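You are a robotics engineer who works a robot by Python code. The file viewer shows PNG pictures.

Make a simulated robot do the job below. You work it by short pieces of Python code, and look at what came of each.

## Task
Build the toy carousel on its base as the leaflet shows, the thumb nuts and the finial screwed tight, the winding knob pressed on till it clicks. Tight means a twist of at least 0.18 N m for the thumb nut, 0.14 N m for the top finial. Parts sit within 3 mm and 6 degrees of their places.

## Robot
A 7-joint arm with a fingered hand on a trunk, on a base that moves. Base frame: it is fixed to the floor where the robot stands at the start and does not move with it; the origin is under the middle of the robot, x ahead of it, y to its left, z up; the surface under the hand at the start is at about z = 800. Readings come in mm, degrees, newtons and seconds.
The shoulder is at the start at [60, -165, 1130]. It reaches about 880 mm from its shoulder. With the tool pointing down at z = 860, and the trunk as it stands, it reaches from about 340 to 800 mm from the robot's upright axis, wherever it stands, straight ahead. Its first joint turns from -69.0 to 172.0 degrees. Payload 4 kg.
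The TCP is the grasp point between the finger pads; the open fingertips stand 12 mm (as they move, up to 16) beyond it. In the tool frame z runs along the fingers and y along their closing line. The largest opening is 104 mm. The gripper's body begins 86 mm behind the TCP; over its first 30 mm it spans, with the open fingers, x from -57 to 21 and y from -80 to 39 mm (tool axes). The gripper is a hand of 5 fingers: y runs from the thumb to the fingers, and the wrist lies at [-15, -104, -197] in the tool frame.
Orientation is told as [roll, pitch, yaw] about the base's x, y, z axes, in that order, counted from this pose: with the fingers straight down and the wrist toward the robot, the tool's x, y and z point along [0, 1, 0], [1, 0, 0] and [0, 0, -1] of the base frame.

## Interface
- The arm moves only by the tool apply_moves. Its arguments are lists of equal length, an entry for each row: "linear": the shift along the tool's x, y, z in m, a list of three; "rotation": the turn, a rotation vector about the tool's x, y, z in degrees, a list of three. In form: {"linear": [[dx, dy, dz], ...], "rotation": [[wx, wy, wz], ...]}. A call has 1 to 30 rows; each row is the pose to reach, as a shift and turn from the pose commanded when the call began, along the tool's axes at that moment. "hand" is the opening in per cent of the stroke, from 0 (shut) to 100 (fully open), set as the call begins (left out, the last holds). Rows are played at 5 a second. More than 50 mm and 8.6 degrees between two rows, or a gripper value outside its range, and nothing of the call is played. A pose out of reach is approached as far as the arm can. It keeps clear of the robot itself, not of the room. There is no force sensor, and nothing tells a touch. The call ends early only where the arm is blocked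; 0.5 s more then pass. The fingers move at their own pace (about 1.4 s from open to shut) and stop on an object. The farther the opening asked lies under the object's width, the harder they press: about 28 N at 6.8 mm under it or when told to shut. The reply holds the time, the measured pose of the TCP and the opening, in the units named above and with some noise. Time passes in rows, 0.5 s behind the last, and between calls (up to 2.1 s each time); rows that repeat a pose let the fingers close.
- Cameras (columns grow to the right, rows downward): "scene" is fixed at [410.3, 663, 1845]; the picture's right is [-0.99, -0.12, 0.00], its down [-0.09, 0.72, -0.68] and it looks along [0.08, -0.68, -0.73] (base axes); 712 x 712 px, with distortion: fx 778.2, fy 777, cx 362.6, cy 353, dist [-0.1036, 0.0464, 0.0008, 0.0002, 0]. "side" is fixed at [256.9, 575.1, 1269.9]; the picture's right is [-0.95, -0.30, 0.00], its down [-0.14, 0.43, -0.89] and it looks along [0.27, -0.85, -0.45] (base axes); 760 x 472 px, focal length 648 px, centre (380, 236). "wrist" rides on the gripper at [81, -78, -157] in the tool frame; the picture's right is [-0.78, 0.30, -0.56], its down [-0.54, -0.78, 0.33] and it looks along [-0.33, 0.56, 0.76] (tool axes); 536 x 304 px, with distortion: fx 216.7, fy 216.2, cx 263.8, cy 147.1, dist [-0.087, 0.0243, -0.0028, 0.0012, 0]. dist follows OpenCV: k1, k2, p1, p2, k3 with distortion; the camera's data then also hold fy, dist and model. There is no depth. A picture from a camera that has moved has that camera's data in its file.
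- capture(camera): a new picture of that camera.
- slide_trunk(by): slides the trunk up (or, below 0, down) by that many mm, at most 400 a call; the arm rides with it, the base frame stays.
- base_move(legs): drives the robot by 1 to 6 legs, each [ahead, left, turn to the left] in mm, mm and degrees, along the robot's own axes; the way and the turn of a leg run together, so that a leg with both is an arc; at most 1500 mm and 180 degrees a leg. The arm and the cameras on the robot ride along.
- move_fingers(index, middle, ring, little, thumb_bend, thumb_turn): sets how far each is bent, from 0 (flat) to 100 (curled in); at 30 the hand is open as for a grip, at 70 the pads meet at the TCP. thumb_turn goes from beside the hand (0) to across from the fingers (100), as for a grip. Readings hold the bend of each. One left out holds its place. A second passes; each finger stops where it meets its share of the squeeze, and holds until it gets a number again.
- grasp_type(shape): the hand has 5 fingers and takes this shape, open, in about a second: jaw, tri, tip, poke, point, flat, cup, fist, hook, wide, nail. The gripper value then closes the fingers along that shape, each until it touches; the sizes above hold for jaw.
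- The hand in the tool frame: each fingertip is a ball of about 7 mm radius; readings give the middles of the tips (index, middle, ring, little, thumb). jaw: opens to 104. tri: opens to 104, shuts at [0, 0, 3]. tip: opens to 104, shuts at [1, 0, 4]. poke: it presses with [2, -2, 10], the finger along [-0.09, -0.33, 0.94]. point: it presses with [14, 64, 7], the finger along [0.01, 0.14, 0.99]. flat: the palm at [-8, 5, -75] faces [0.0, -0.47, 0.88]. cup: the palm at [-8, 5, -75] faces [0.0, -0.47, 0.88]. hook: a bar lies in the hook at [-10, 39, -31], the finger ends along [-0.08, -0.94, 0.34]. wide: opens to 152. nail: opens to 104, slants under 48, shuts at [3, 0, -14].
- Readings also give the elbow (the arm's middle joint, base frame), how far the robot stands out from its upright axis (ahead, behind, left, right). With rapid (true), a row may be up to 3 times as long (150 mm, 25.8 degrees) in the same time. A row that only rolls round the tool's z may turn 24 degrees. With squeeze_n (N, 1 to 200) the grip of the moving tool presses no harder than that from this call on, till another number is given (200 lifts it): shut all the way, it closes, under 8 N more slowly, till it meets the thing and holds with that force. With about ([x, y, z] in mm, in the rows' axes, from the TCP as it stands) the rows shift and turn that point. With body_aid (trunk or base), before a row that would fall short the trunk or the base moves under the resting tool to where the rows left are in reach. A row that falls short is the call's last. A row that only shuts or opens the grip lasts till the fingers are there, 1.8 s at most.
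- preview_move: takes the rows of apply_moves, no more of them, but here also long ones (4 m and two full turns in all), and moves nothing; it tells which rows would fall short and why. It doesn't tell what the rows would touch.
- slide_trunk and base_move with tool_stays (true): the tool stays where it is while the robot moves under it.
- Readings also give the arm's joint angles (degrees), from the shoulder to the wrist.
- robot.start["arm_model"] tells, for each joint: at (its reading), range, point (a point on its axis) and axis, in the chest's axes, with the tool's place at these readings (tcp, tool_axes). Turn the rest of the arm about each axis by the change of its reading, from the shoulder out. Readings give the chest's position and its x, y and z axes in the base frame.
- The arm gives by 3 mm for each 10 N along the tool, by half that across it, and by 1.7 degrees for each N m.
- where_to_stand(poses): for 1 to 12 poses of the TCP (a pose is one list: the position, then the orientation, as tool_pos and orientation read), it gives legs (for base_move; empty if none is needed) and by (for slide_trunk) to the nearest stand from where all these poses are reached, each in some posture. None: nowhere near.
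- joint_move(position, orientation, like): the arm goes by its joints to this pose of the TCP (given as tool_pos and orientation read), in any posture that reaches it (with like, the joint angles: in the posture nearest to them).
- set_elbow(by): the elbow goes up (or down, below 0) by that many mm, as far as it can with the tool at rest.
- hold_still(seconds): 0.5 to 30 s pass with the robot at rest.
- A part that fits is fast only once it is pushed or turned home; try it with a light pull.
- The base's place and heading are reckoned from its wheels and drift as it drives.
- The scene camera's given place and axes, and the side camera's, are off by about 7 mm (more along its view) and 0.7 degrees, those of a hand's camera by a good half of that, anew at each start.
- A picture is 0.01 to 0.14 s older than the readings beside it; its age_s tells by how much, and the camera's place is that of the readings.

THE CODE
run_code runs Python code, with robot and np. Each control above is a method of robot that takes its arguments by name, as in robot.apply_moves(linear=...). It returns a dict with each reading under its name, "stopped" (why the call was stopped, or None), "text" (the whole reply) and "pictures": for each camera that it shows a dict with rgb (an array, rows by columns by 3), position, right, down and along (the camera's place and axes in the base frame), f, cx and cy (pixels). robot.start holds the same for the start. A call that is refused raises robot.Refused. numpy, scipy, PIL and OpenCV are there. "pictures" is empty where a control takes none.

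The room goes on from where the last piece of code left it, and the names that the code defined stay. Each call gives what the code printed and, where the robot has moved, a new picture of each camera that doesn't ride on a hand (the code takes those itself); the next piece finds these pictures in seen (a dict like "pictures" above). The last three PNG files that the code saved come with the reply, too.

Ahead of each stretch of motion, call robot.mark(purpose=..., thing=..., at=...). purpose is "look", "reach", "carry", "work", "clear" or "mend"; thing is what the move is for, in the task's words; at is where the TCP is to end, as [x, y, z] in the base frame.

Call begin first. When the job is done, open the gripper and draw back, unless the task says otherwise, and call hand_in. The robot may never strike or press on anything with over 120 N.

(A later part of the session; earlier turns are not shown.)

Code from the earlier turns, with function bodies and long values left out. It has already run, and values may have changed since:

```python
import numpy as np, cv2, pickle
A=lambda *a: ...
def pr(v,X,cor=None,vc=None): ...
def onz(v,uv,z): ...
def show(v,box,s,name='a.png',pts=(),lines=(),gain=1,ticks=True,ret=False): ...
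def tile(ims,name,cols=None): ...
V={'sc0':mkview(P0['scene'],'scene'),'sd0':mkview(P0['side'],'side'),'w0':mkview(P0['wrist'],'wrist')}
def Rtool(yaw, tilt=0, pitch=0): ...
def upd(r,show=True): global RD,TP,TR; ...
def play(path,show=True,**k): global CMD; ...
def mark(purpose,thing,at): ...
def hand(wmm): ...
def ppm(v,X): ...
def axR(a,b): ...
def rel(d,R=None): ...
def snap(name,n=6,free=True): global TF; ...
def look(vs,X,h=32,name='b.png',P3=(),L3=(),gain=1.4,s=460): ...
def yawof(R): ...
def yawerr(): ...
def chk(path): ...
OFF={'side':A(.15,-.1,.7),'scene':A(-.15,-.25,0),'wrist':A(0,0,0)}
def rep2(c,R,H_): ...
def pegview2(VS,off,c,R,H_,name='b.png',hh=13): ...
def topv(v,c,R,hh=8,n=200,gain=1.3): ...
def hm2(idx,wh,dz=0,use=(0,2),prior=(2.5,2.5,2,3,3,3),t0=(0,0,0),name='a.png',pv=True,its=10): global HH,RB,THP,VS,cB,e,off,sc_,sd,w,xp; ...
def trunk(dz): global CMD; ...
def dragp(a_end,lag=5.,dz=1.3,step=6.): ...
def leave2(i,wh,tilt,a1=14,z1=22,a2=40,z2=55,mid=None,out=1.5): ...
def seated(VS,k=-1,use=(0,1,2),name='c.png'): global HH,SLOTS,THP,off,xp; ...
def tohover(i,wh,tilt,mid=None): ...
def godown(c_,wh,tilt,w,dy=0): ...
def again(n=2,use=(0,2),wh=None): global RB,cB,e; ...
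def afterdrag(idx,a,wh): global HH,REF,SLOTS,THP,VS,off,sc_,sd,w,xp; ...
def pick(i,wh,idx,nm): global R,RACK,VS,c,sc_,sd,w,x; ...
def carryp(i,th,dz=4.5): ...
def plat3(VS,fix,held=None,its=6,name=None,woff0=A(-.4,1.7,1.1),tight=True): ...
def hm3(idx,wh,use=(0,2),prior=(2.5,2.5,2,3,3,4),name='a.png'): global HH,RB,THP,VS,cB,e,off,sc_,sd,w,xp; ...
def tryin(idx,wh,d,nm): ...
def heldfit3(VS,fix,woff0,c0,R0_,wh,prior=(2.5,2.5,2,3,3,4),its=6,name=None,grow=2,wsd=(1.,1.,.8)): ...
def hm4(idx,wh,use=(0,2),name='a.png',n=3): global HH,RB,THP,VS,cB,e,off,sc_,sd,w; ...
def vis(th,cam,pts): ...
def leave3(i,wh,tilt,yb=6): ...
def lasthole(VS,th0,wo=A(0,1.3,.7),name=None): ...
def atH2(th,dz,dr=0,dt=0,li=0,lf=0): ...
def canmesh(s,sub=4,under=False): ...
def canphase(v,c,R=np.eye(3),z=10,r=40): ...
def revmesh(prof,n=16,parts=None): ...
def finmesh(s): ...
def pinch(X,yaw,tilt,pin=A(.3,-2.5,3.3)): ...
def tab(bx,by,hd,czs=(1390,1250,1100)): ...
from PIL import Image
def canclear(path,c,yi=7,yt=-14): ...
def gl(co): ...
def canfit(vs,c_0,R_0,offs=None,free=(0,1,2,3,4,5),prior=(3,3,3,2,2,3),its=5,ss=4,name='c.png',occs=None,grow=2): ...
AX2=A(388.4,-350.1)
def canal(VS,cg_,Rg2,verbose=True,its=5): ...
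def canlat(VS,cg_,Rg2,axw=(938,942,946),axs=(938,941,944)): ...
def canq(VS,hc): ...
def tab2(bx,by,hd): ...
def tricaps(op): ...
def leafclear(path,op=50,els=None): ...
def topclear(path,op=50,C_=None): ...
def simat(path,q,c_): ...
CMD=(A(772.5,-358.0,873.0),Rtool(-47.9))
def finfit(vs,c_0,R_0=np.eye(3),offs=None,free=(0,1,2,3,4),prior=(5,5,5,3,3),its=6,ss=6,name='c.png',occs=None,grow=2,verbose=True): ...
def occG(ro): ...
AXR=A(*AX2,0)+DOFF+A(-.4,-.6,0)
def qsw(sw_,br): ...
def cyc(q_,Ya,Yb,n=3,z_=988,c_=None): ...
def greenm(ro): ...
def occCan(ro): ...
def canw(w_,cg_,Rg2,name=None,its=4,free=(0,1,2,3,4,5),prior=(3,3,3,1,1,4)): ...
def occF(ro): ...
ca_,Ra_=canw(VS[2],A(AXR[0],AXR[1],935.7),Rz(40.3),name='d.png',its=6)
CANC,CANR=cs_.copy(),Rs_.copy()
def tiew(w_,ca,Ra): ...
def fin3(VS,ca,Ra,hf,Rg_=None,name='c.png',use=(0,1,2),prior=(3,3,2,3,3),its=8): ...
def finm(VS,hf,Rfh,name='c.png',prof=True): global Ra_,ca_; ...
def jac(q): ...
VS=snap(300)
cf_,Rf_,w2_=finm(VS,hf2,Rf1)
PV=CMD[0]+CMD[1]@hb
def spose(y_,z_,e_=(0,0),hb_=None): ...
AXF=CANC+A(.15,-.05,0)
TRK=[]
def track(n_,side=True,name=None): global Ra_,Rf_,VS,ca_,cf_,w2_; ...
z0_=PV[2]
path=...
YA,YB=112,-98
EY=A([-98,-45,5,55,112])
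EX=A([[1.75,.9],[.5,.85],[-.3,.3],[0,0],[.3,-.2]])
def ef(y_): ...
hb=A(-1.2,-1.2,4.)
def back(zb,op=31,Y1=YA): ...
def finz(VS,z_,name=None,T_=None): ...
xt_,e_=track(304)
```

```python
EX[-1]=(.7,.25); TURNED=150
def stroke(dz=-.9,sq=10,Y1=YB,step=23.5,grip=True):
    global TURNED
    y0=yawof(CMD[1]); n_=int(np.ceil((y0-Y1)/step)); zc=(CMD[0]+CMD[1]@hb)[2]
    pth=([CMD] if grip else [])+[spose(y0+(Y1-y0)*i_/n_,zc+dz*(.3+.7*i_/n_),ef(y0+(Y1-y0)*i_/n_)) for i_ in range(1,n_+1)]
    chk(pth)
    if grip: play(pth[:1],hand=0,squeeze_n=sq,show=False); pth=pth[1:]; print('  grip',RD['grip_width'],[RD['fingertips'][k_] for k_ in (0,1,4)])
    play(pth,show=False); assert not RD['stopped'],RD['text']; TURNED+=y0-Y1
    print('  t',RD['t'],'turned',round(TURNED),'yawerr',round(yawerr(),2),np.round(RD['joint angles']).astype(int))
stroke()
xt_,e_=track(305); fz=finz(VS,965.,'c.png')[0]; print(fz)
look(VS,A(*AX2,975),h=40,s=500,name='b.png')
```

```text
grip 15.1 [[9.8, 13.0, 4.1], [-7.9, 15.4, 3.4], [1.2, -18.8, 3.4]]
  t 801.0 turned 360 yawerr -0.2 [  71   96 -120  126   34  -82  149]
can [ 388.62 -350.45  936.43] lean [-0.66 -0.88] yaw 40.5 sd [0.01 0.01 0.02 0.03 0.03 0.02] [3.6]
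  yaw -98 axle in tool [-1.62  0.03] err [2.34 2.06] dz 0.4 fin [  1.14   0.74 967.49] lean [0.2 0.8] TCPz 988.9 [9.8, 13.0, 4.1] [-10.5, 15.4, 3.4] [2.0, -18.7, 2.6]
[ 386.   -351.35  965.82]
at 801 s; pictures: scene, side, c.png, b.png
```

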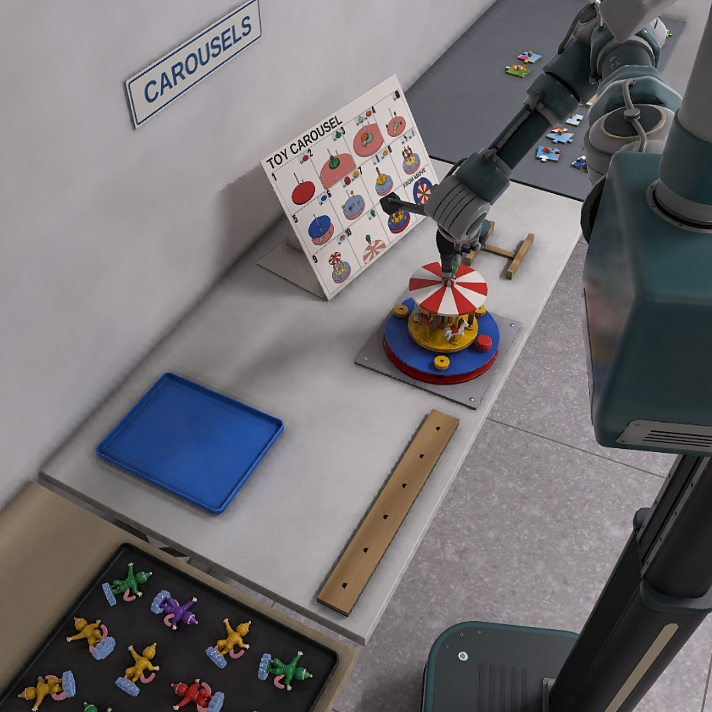

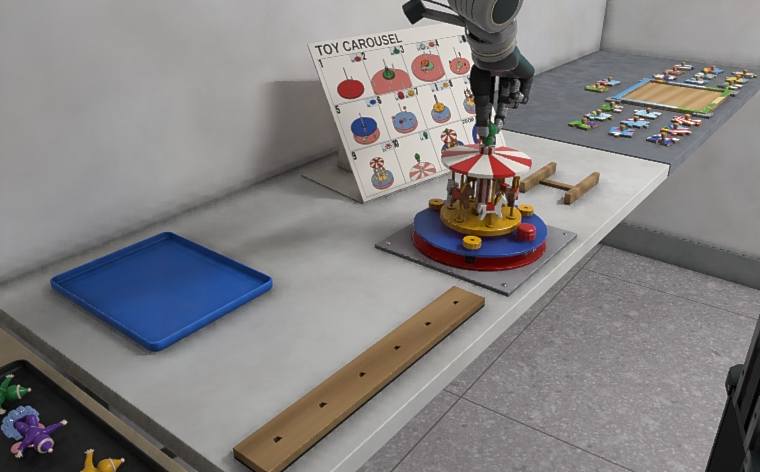

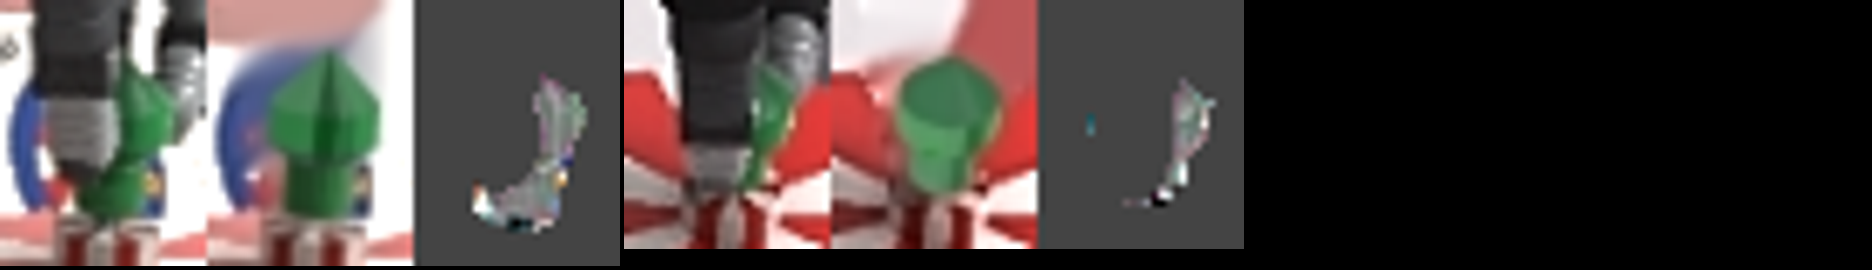

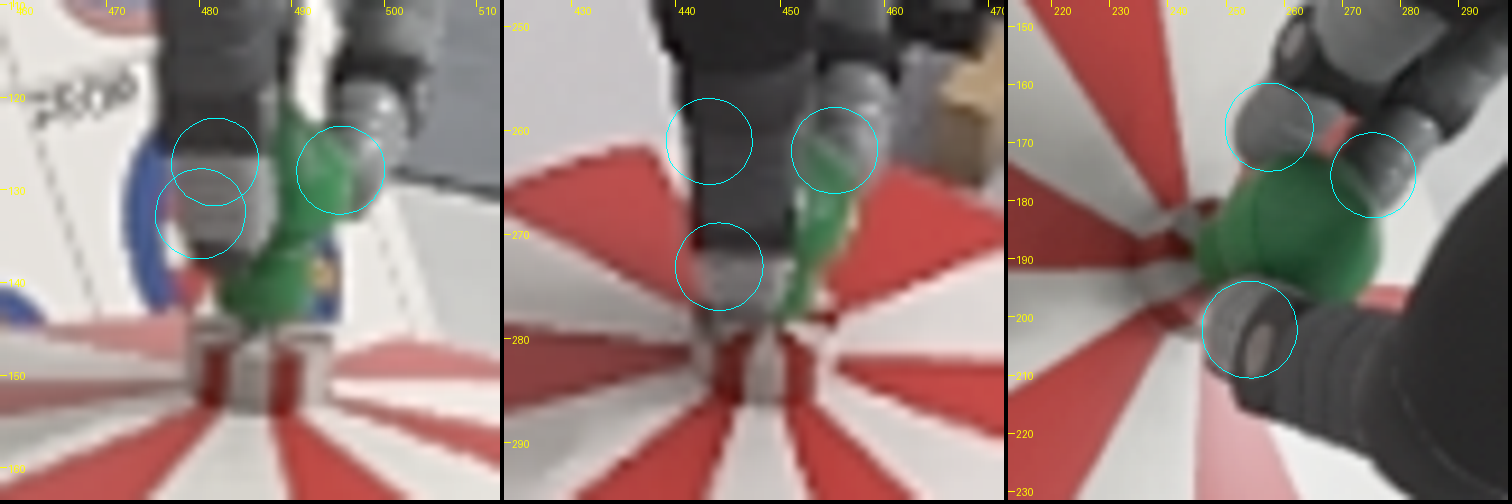

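```python
def occTop(ro): return np.hypot(*(np.mgrid[ro.box[1]:ro.box[3],ro.box[0]:ro.box[2]][::-1]-pr(ro.v,CANC+A(0,0,50))[:,None,None]))<38*ppm(ro.v,CANC)
def canfix(VS):
    c_,R_=canfit(VS[:2],CANC,CANR,offs=[OFF['side'],OFF['scene']],its=5,name=None,ss=5,occs=[occTop]*2); return c_,R_
c5,R5=canfix(VS); print(c5-CANC,(c5+50*R5[:,2])-(CANC+50*CANR[:,2]))
a_=V['sd304']['rgb'].astype(float)[130:300,390:580]; b_=V['sd305']['rgb'].astype(float)[130:300,390:580]
tile([Image.fromarray(np.clip(i_,0,255).astype(np.uint8)).resize((665,595),Image.BICUBIC) for i_ in (a_*1.3,b_*1.3,128+2*(b_-a_))],'a.png',3)
for n_ in range(300,306): print(n_,np.round(V['w%d'%n_]['raw'][0][0]-V['w%d'%n_]['cmd'][0],1),np.round(V['w%d'%n_]['T'][0]-V['w%d'%n_]['cmd'][0],2))
```

```text
can [ 386.22 -351.74  936.22] lean [-0.36 -0.15] yaw 40.0 sd [0.02 0.03 0.02 0.03 0.03 0.03] [4.7 3.3]
[-1.61 -0.47  0.47] [-1.89 -0.74  0.47]
300 [-2.8 -0.6  2.4] [-1.07  0.44  1.19]
301 [-3.7  1.3  3.2] [-1.35  0.63  1.33]
302 [-3.9  1.9  3. ] [-1.55  1.02  1.38]
303 [-2.7  2.1  2.3] [-1.27  0.85  1.01]
304 [-2.1 -0.5  0.6] [-1.32  0.28  0.47]
305 [-2.   3.1  2.5] [-1.29  1.28  1.08]
at 801 s; pictures: none, as the robot has not moved
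```

```python
def finT(w_,zt=24.2,g_=(-1.2,-1.2)):
    T_=w_['T']; c_,R_=finfit([w_],T_[0]+T_[1]@A(*g_,zt),prior=(3,3,.05,.3,.3),its=6,occs=[occF],name=None,grow=1,verbose=False)
    return (T_[1].T@(c_+20*R_[:,2]-T_[0]))[:2]
ims_=[]
for n_ in (297,300,301,302,303,304,305):
    w_=V['w%d'%n_]; print(n_,np.round(finT(w_,25 if n_==297 else 24.2),2),round(yawof(w_['cmd'][1])))
    if n_>=300: ims_.append(show(w_,(240,158,290,212),6,ret=True,gain=1.5))
tile(ims_,'b.png',6)
a_=V['sd304']['rgb'].astype(float)[130:300,390:570]; b_=V['sd305']['rgb'].astype(float)[130:300,390:570]
tile([Image.fromarray(np.clip(i_,0,255).astype(np.uint8)).resize((630,595),Image.BICUBIC) for i_ in (a_*1.3,b_*1.3,128+2*(b_-a_))],'a.png',3)
```

```text
297 [-1.71 -0.96] 55
300 [-1.69 -1.03] 55
301 [-2.47 -1.18] 5
302 [-2.08 -1.25] -45
303 [-2.05 -1.47] -95
304 [-2.23 -1.  ] 112
305 [-1.8  -0.75] -98
at 801 s; pictures: b.png, a.png
```

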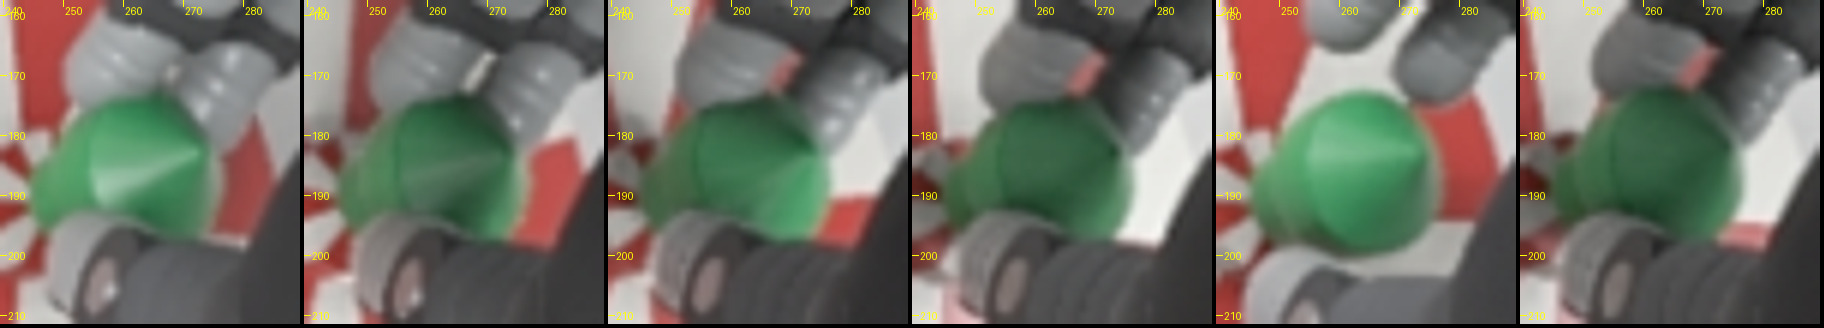

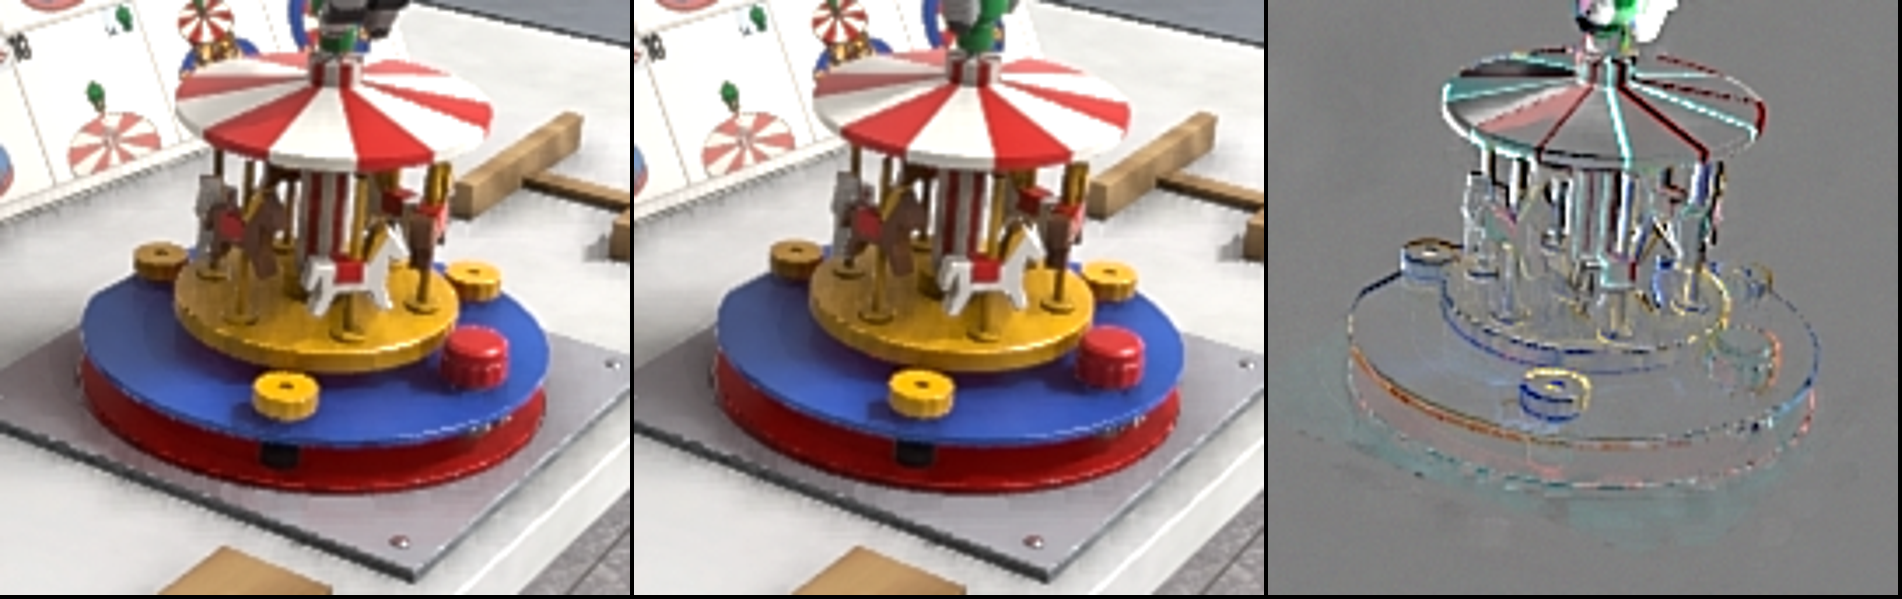

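```python
XT={300:(-1.69,-1.03),301:(-2.47,-1.18),302:(-2.08,-1.25),303:(-2.05,-1.47),304:(-2.23,-1.),305:(-1.8,-.75)}
def errof(n_,xt):
    c_,R_=canfix([V['sd%d'%n_],V['sc%d'%n_]]); ds=(c_-CANC)*A(1.33,1.33,1); cm=V['w%d'%n_]['cmd']; e_=ds[:2]+PV[:2]-(cm[0]+cm[1]@A(*xt,4))[:2]
    print('  ',n_,'yaw',round(yawof(cm[1])),'disp',np.round(ds,2),'xt',np.round(xt,2),'err',np.round(e_,2)); return e_,ds
for n_,xt in XT.items(): errof(n_,xt)
```

```text
can [ 387.94 -351.37  935.66] lean [-0.2  0.2] yaw 40.4 sd [0.02 0.03 0.02 0.02 0.02 0.03] [4.9 3.7]
   300 yaw 55 disp [ 0.15 -0.14 -0.09] xt [-1.69 -1.03] err [-0.12 -0.28]
can [ 387.81 -351.19  935.84] lean [-0.06  0.25] yaw 40.2 sd [0.02 0.03 0.02 0.02 0.02 0.03] [4.6 3.3]
   301 yaw 5 disp [-0.02  0.11  0.09] xt [-2.47 -1.18] err [-0.22  1.01]
can [ 387.67 -351.01  935.91] lean [0.03 0.12] yaw 40.1 sd [0.02 0.03 0.02 0.02 0.02 0.03] [5.1 3.6]
   302 yaw -45 disp [-0.22  0.35  0.16] xt [-2.08 -1.25] err [-0.18  1.06]
can [ 387.76 -351.38  935.8 ] lean [-0.05  0.22] yaw 40.2 sd [0.02 0.03 0.02 0.02 0.02 0.03] [4.4 3.2]
   303 yaw -95 disp [-0.1  -0.15  0.05] xt [-2.05 -1.47] err [0.87 0.48]
can [ 387.8  -351.19  935.9 ] lean [-0.12  0.29] yaw 40.2 sd [0.03 0.03 0.02 0.02 0.03 0.03] [5.4 4.5]
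   304 yaw 112 disp [-0.04  0.1   0.15] xt [-2.23 -1.  ] err [-0.62 -0.67]
can [ 386.22 -351.74  936.22] lean [-0.36 -0.15] yaw 40.0 sd [0.02 0.03 0.02 0.03 0.03 0.03] [4.7 3.3]
   305 yaw -98 disp [-2.14 -0.62  0.47] xt [-1.8  -0.75] err [0.27 0.64]
at 801 s; pictures: none, as the robot has not moved
```

```python
EX=A([[.55,.55],[-.15,1.0],[-.2,.85],[-.2,-.1],[-.6,-.65]])
zc=(CMD[0]+CMD[1]@hb)[2]; hb=A(-1.9,-1.05,4.)
play([spose(YB,zc-.3,ef(YB))]*2,show=False)
FZ=965.0
def atA(n_):
    global VS
    VS=snap(n_); xt=finT(VS[2],(CMD[0][2]+.5)-FZ); e_,ds=errof(n_,xt); return xt,e_
def atB(n_):
    global VS
    VS=snap(n_); xt=finT(VS[2],(CMD[0][2]+1.3)-FZ); e_,ds=errof(n_,xt); fz=finz(VS,FZ)[0]; f_=RD['fingertips']; print('   finial z %.2f (rel %.2f)'%(fz[2],fz[2]-ds[2]),f_[0],f_[1],f_[4],'dz',np.round(TP[2]-CMD[0][2],1)); return xt,e_,fz[2]-ds[2]
back(FZ+19.7)
xt_,e_=atA(306)
stroke(dz=-1.3); FZ-=.58
xt_,e_,fz=atB(307)
look(VS,A(*AX2,975),h=40,s=500,name='b.png')
```

```text
can [ 387.75 -351.37  935.67] lean [-0.23  0.18] yaw 40.2 sd [0.02 0.04 0.03 0.03 0.03 0.03] [6.  4.3]
   306 yaw 112 disp [-0.11 -0.14 -0.08] xt [-0.86 -1.75] err [-0.01  0.25]
  grip 18.2 [[8.5, 12.5, 3.5], [-8.4, 13.9, 3.2], [-0.1, -19.0, 3.0]]
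  t 809.5 turned 570 yawerr -0.3 [  71   95 -120  125   35  -82  149]
can [ 387.79 -351.2   935.74] lean [-0.08  0.07] yaw 40.0 sd [0.02 0.03 0.02 0.02 0.02 0.03] [4.6 3.5]
   307 yaw -98 disp [-0.05  0.09 -0.01] xt [-1.15 -1.03] err [-0.24  0.76]
   finial z 964.44 (rel 964.45) [8.5, 12.5, 3.5] [-9.8, 14.4, 4.5] [-0.1, -19.0, 3.0] dz 0.5
at 809 s; pictures: scene, side, b.png
```

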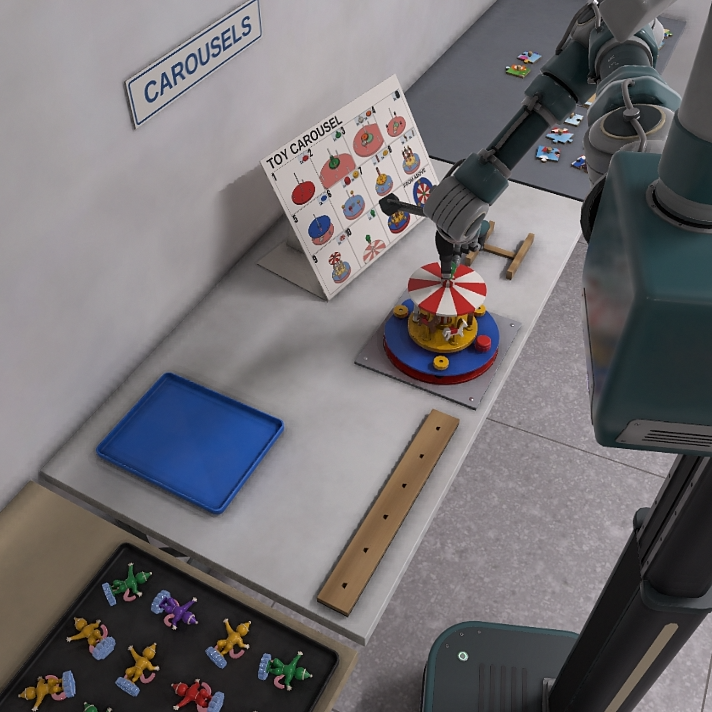

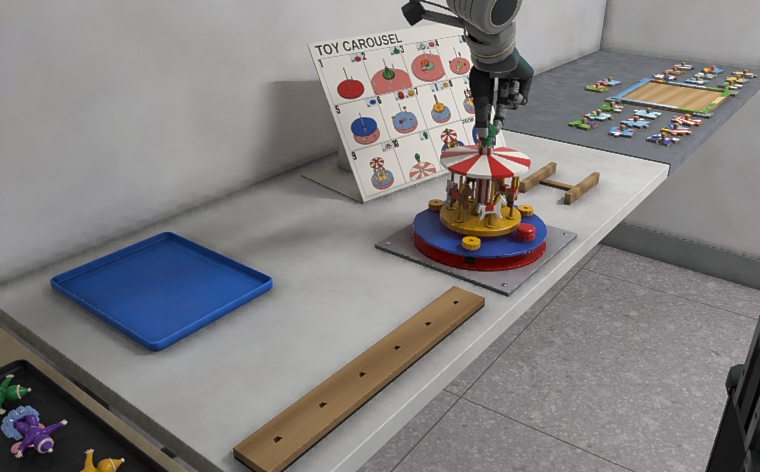

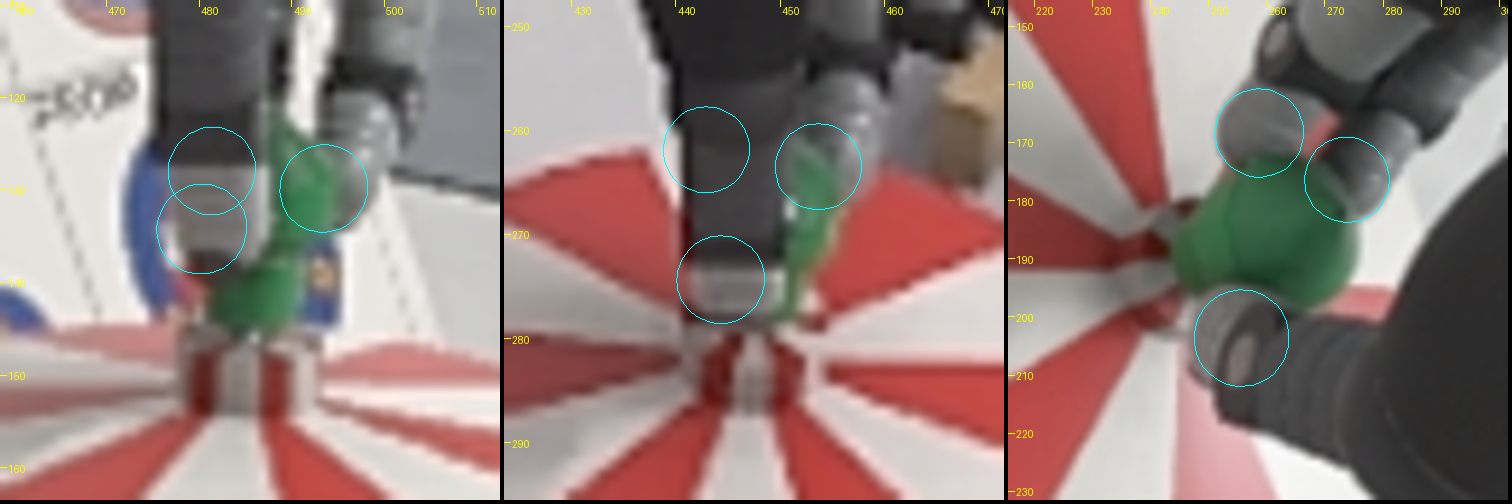

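```python
EX[-1]=(-.35,-.3); EX[0]=(.4,.6); hb=A(-1.6,-1.15,4.); nn_=308; ims_=[]
for k_ in range(3):
    back(FZ+19.7)
    stroke(dz=-1.3); FZ-=.58
    xt_,e_,fz=atB(nn_); nn_+=1; FZ=.6*FZ+.4*fz
    ims_+= [show(VS[0],(466,116,506,160),7,ret=True,gain=1.3),show(VS[2],(240,158,290,212),6,ret=True,gain=1.5)]
    if RD['fingertips'][4][0]<-2.4 or fz<962: break
tile(ims_,'b.png',6); print(FZ)
```

```text
grip 18.3 [[9.1, 14.8, 4.3], [-8.9, 15.4, 2.3], [-0.2, -17.7, 2.6]]
  t 816.7 turned 780 yawerr -0.5 [  70   95 -119  125   35  -82  149]
can [ 387.89 -351.17  935.79] lean [-0.18  0.1 ] yaw 40.1 sd [0.02 0.03 0.02 0.02 0.02 0.03] [4.4 3.6]
   308 yaw -98 disp [0.07 0.13 0.04] xt [-1.61  0.37] err [0.7  2.24]
   finial z 963.38 (rel 963.34) [9.0, 14.6, 3.0] [-8.9, 15.4, 2.3] [-0.2, -17.7, 2.6] dz 1.2
  grip 17.4 [[9.1, 13.7, 4.4], [-9.0, 15.0, 4.5], [0.0, -20.8, 3.2]]
  t 823.7 turned 990 yawerr -0.7 [  69   95 -118  125   35  -82  149]
can [ 387.8  -351.11  935.79] lean [-0.11  0.09] yaw 40.0 sd [0.02 0.03 0.02 0.02 0.02 0.03] [4.5 3.5]
   309 yaw -98 disp [-0.04  0.21  0.04] xt [-1.96 -0.98] err [0.74 0.93]
   finial z 963.22 (rel 963.17) [8.1, 11.2, 4.6] [-8.9, 13.7, 2.7] [-1.2, -19.2, 3.7] dz 1.0
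  grip 17.4 [[8.4, 13.4, 3.8], [-9.4, 14.1, 4.1], [0.7, -17.8, 2.8]]
  t 831.5 turned 1200 yawerr -0.5 [  66   95 -115  125   35  -82  150]
can [ 387.78 -351.34  935.69] lean [-0.15  0.11] yaw 39.4 sd [0.02 0.04 0.03 0.03 0.02 0.03] [5.  3.5]
   310 yaw -98 disp [-0.06 -0.1  -0.06] xt [-0.27 -0.06] err [-0.82  1.77]
   finial z 962.54 (rel 962.60) [8.4, 13.4, 3.8] [-7.7, 14.1, 2.7] [2.2, -18.2, 3.3] dz 1.5
962.5554230953107
at 831 s; pictures: scene, side, b.png
```

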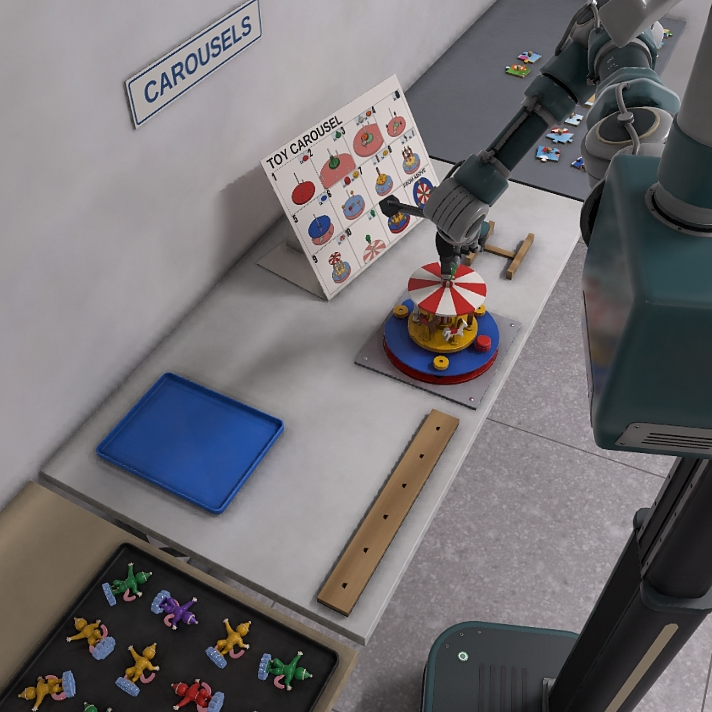

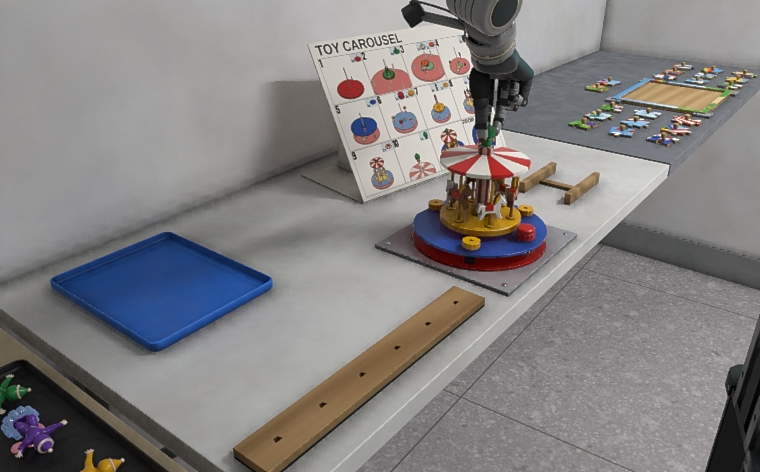

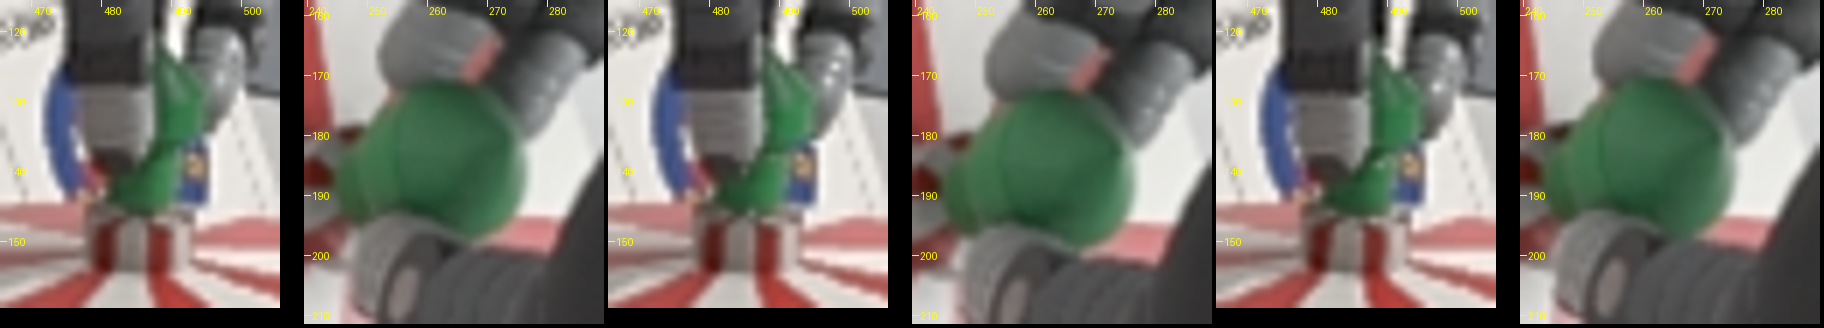

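```python
EX[0]=(.3,1.0); ims_=[]
def part_stroke(Ys=(42,-28,-98),sq=10,dzt=-1.3):
    global nn_,VS,FZ
    for k_,y1 in enumerate(Ys):
        y0=yawof(CMD[1]); stroke(dz=dzt*(y0-y1)/210,sq=sq,Y1=y1,grip=(k_==0))
        VS=snap(nn_); c_,R_=canfix(VS); nn_+=1; f_=RD['fingertips']; print('    ',nn_-1,'yaw',y1,'disp',np.round(c_-CANC,2),f_[0],f_[1],f_[4])
        ims_.append(show(VS[2],(240,158,290,212),6,ret=True,gain=1.5))
        if f_[4][0]<-2.4 or np.hypot(*(c_-CANC)[:2])>1.5: return True
    return False
back(FZ+19.7)
st_=part_stroke()
if not st_:
    FZ-=.58; fz=finz(VS,FZ)[0]; print(fz); FZ=.6*FZ+.4*fz[2]
tile(ims_,'b.png',6); print(st_,FZ)
```

```text
grip 17.4 [[9.0, 13.9, 3.7], [-9.1, 15.5, 3.7], [-0.3, -18.3, 2.4]]
  t 837.7 turned 1270 yawerr -0.1 [  72  111 -120  102  -34   33   81]
can [ 387.89 -351.    935.72] lean [-0.23  0.17] yaw 39.4 sd [0.02 0.03 0.02 0.02 0.03 0.03] [5.3 3.9]
     311 yaw 42 disp [ 0.06  0.27 -0.03] [9.3, 12.9, 3.6] [-8.7, 16.0, 3.4] [-1.2, -18.2, 2.3]
  t 838.8 turned 1340 yawerr -0.2 [  56  110 -117  123  -10  -32  114]
can [ 387.91 -351.19  935.68] lean [-0.26  0.2 ] yaw 39.5 sd [0.02 0.03 0.02 0.02 0.02 0.03] [5.  3.9]
     312 yaw -28 disp [ 0.08  0.08 -0.07] [9.3, 12.9, 3.6] [-8.7, 16.0, 3.4] [1.0, -18.6, 2.6]
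  t 839.9 turned 1410 yawerr -0.3 [  64   95 -113  125   35  -81  150]
can [ 387.85 -351.31  935.75] lean [-0.22  0.13] yaw 39.4 sd [0.02 0.04 0.03 0.02 0.02 0.03] [4.9 3.6]
     313 yaw -98 disp [ 0.02 -0.05 -0.  ] [9.3, 12.9, 3.6] [-8.8, 13.9, 3.1] [1.0, -18.6, 2.6]
[ 387.74 -351.48  962.07]
False 962.012429869681
at 840 s; pictures: scene, side, b.png
```

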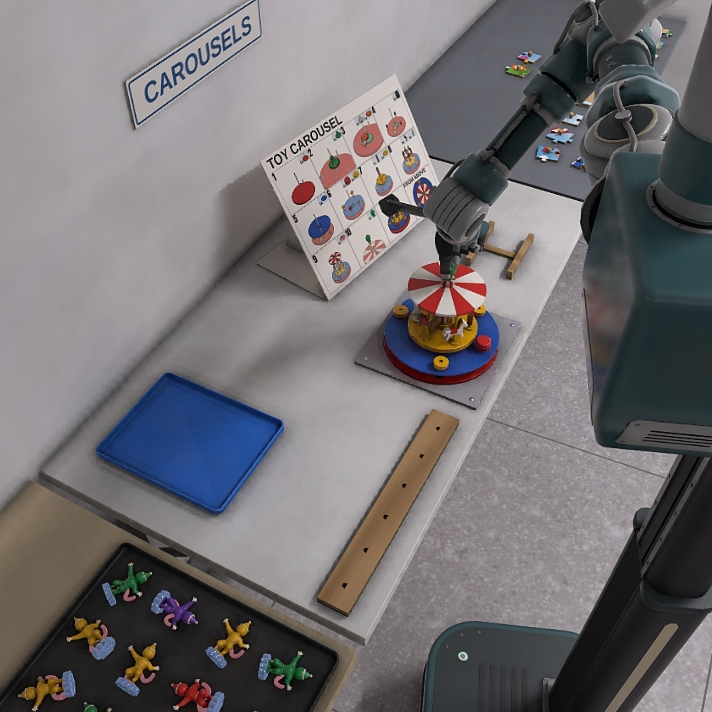

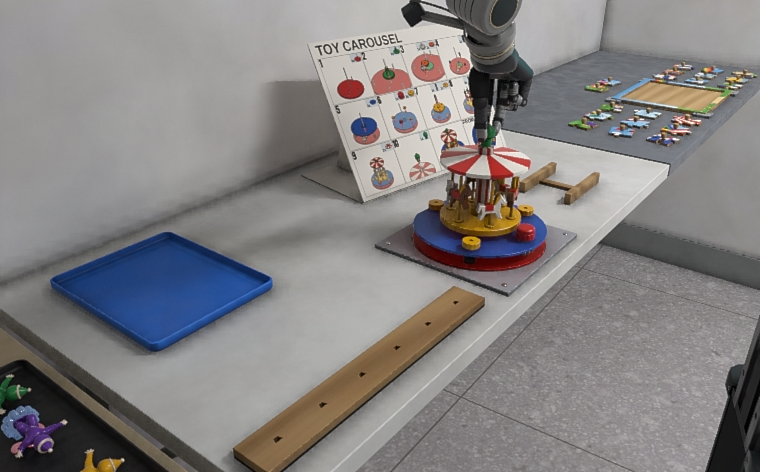

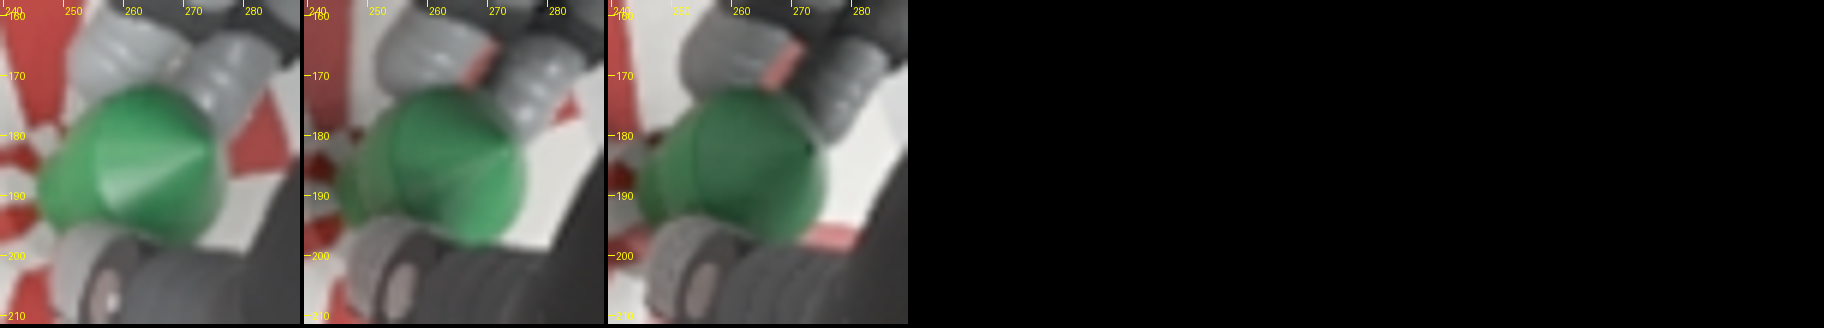

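```python
ims_=[]
back(FZ+19.7)
st_=part_stroke()
if not st_: FZ-=.58
fz=finz(VS,FZ)[0]; print(fz); FZ=.6*FZ+.4*fz[2]
ims_.append(show(VS[0],(466,116,506,160),7,ret=True,gain=1.3))
tile(ims_,'b.png',6); print(st_,FZ)
```

```text
grip 18.9 [[8.4, 13.2, 3.7], [-7.7, 17.4, 3.2], [-0.4, -17.6, 3.3]]
  t 845.5 turned 1480 yawerr -0.5 [  75  112 -122  102  -37   33   83]
can [ 388.59 -351.03  936.65] lean [ 0.21 -0.04] yaw 39.1 sd [0.02 0.03 0.03 0.03 0.03 0.03] [5.1 4.4]
     314 yaw 42 disp [0.76 0.24 0.9 ] [9.7, 9.4, 2.9] [-7.7, 18.0, 3.9] [-0.5, -16.7, 2.4]
  t 846.6 turned 1550 yawerr -0.3 [  54  111 -114  124   -9  -31  114]
can [ 387.1  -352.    938.09] lean [ 0.07 -0.33] yaw 39.2 sd [0.09 0.13 0.11 0.09 0.11 0.11] [19.4 10.8]
     315 yaw -28 disp [-0.73 -0.74  2.34] [7.1, 4.9, 2.6] [-8.9, 9.8, 1.5] [4.2, -7.1, 1.7]
  t 847.8 turned 1620 yawerr -0.5 [  61   95 -110  125   35  -82  150]
can [ 385.87 -350.61  937.41] lean [-1.12  0.02] yaw 39.1 sd [0.06 0.1  0.08 0.06 0.06 0.09] [11.5  9. ]
     316 yaw -98 disp [-1.96  0.66  1.66] [8.2, 5.1, 2.1] [-8.7, 8.1, 2.5] [1.9, -6.1, 1.0]
[ 388.6  -351.35  962.42]
True 962.1747295953129
at 848 s; pictures: scene, side, b.png
```

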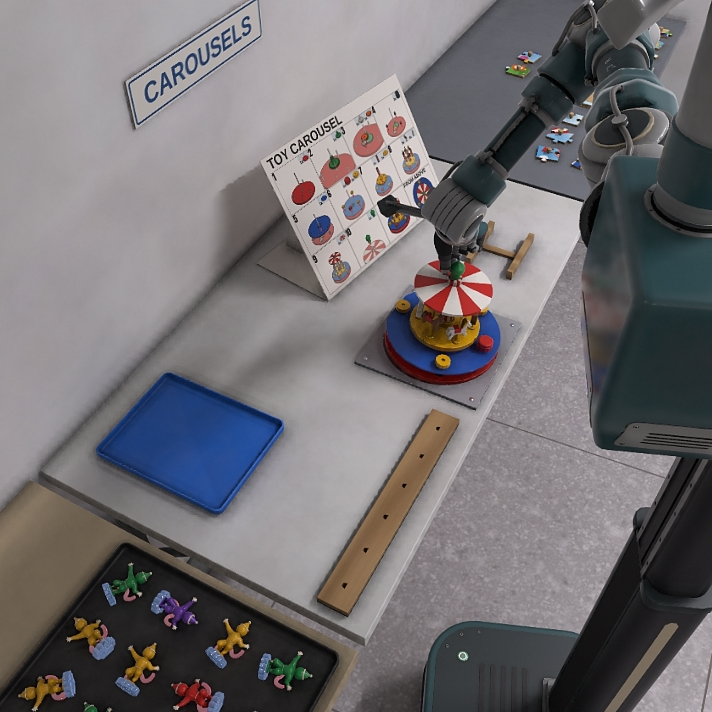

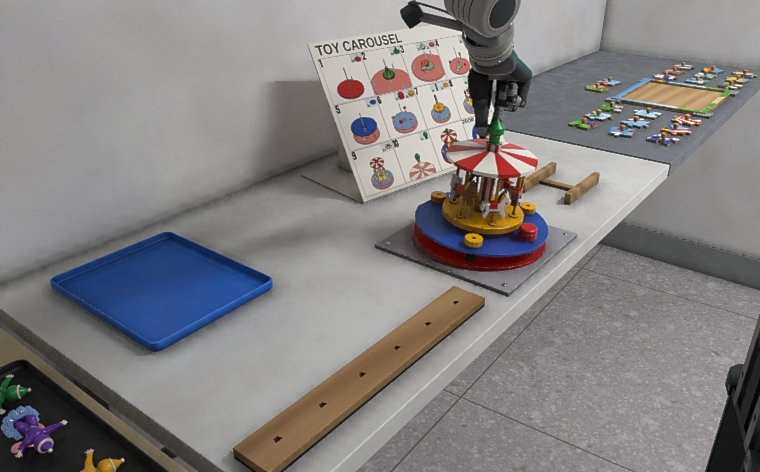

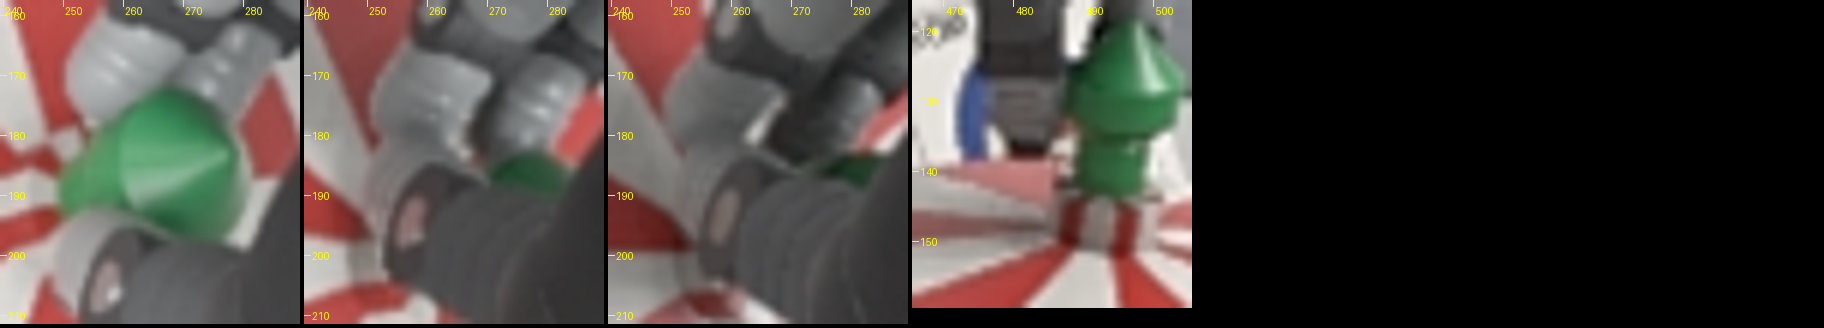

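```python
look(VS,A(*AX2,900),h=135,s=640,name='b.png')
g_=onz(VS[0],A(493.3,147.5),955); print(g_)
c6,R6=canfit(VS[:2],CANC+A(-12,2,8),axR(0,-5)@CANR if (axR(0,-5)[0,2]<0) else axR(0,5)@CANR,offs=[OFF['side'],OFF['scene']],its=12,prior=(8,8,8,5,5,8),name='c.png',ss=5,occs=[lambda ro:np.hypot(*(np.mgrid[ro.box[1]:ro.box[3],ro.box[0]:ro.box[2]][::-1]-pr(ro.v,CANC+A(0,0,55))[:,None,None]))<38*ppm(ro.v,CANC)]*2)
print(c6-CANC, c6+46*R6[:,2]-CANC-A(0,0,46), CMD[0], TP)
```

```text
[ 378.   -366.88  955.  ]
can [ 376.85 -349.3   942.93] lean [-5.16  0.83] yaw 42.1 sd [0.03 0.05 0.04 0.04 0.04 0.05] [7.  4.7]
[-10.98   1.97   7.18] [-15.12   2.63   6.99] [ 392.98 -352.97  984.41] [ 391.  -352.2  984.4]
at 848 s; pictures: b.png, c.png
```

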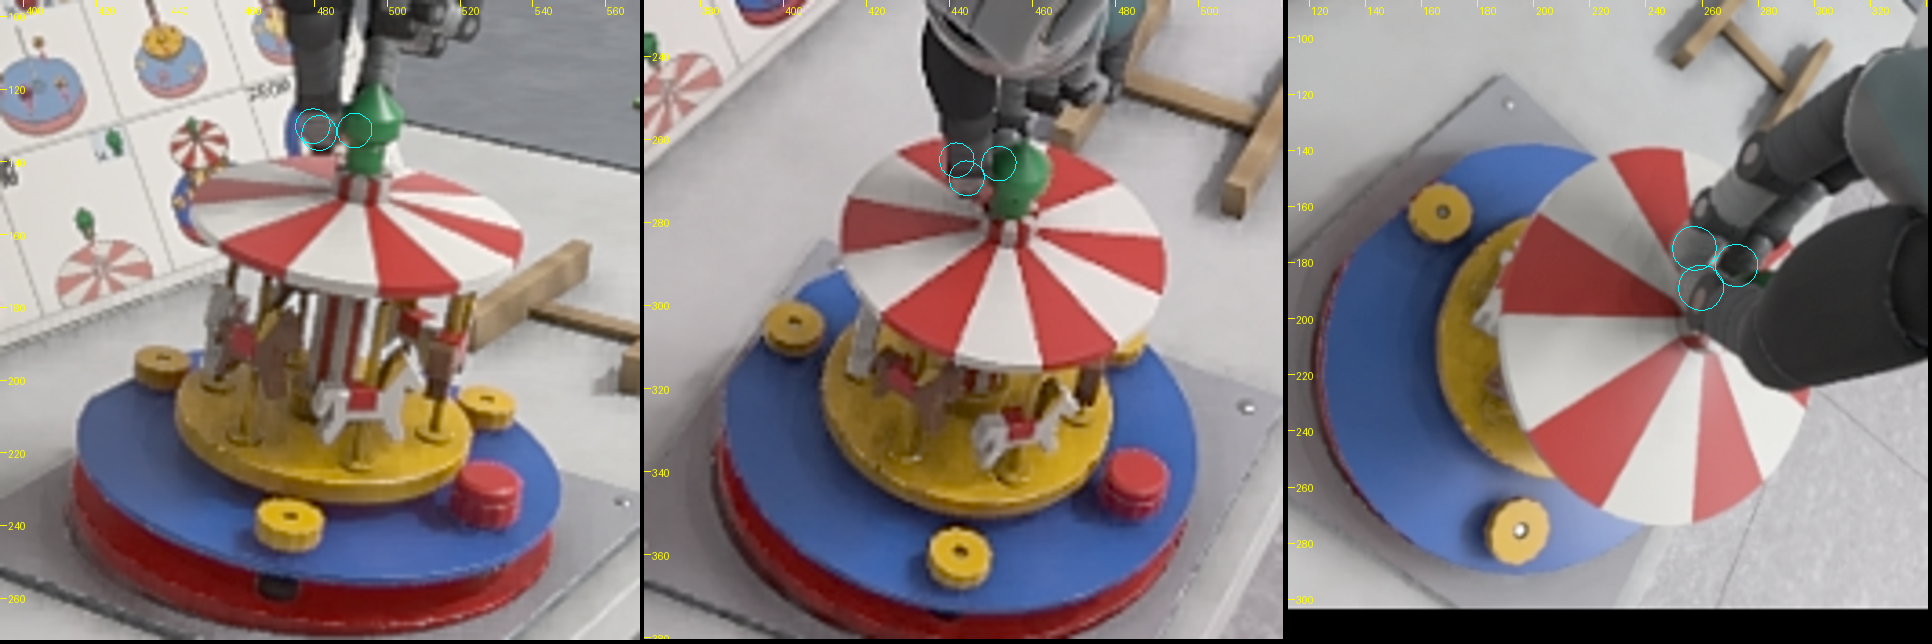

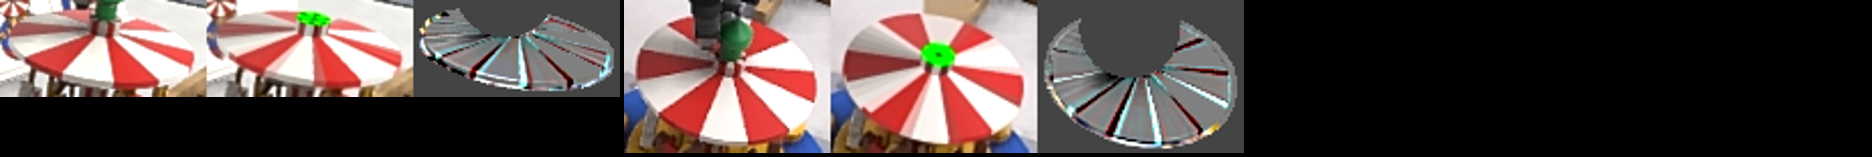

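```python
dE=A(18.5,-3.2,-2.5)
mark('mend','carousel',CMD[0]+dE)
play([rel(dE*t_) for t_ in (.08,.2,.34,.48,.62,.74,.84,.92,1.)])
print(RD['fingertips'])
VS=snap(317)
c6,R6=canfit(VS[:2],CANC,CANR,offs=[OFF['side'],OFF['scene']],its=9,prior=(8,8,8,5,5,8),name='c.png',ss=5,occs=[occTop]*2); print(c6-CANC)
look(VS,A(*AX2,900),h=135,s=640,name='b.png')
```

```text
t 850.0 pos [ 407.8 -357.4  982. ] ori [ -0.3  -0.6 -98.1] err [-3.68 -1.23  0.09] [-0.55  0.38 -0.1 ] w 1.1 cz 1397.4 q [  62   93 -109  122   37  -82  148] 
[[8.0, 2.7, 3.3], [-8.6, 7.0, 4.1], [-25.4, -5.4, -65.2], [-37.5, -4.8, -70.0], [0.0, -2.6, 0.5]]
can [ 388.43 -350.32  935.49] lean [-0.06  0.31] yaw 39.7 sd [0.02 0.04 0.02 0.02 0.02 0.03] [4.8 3.7]
[ 0.6   0.95 -0.26]
at 850 s; pictures: scene, side, c.png, b.png
```

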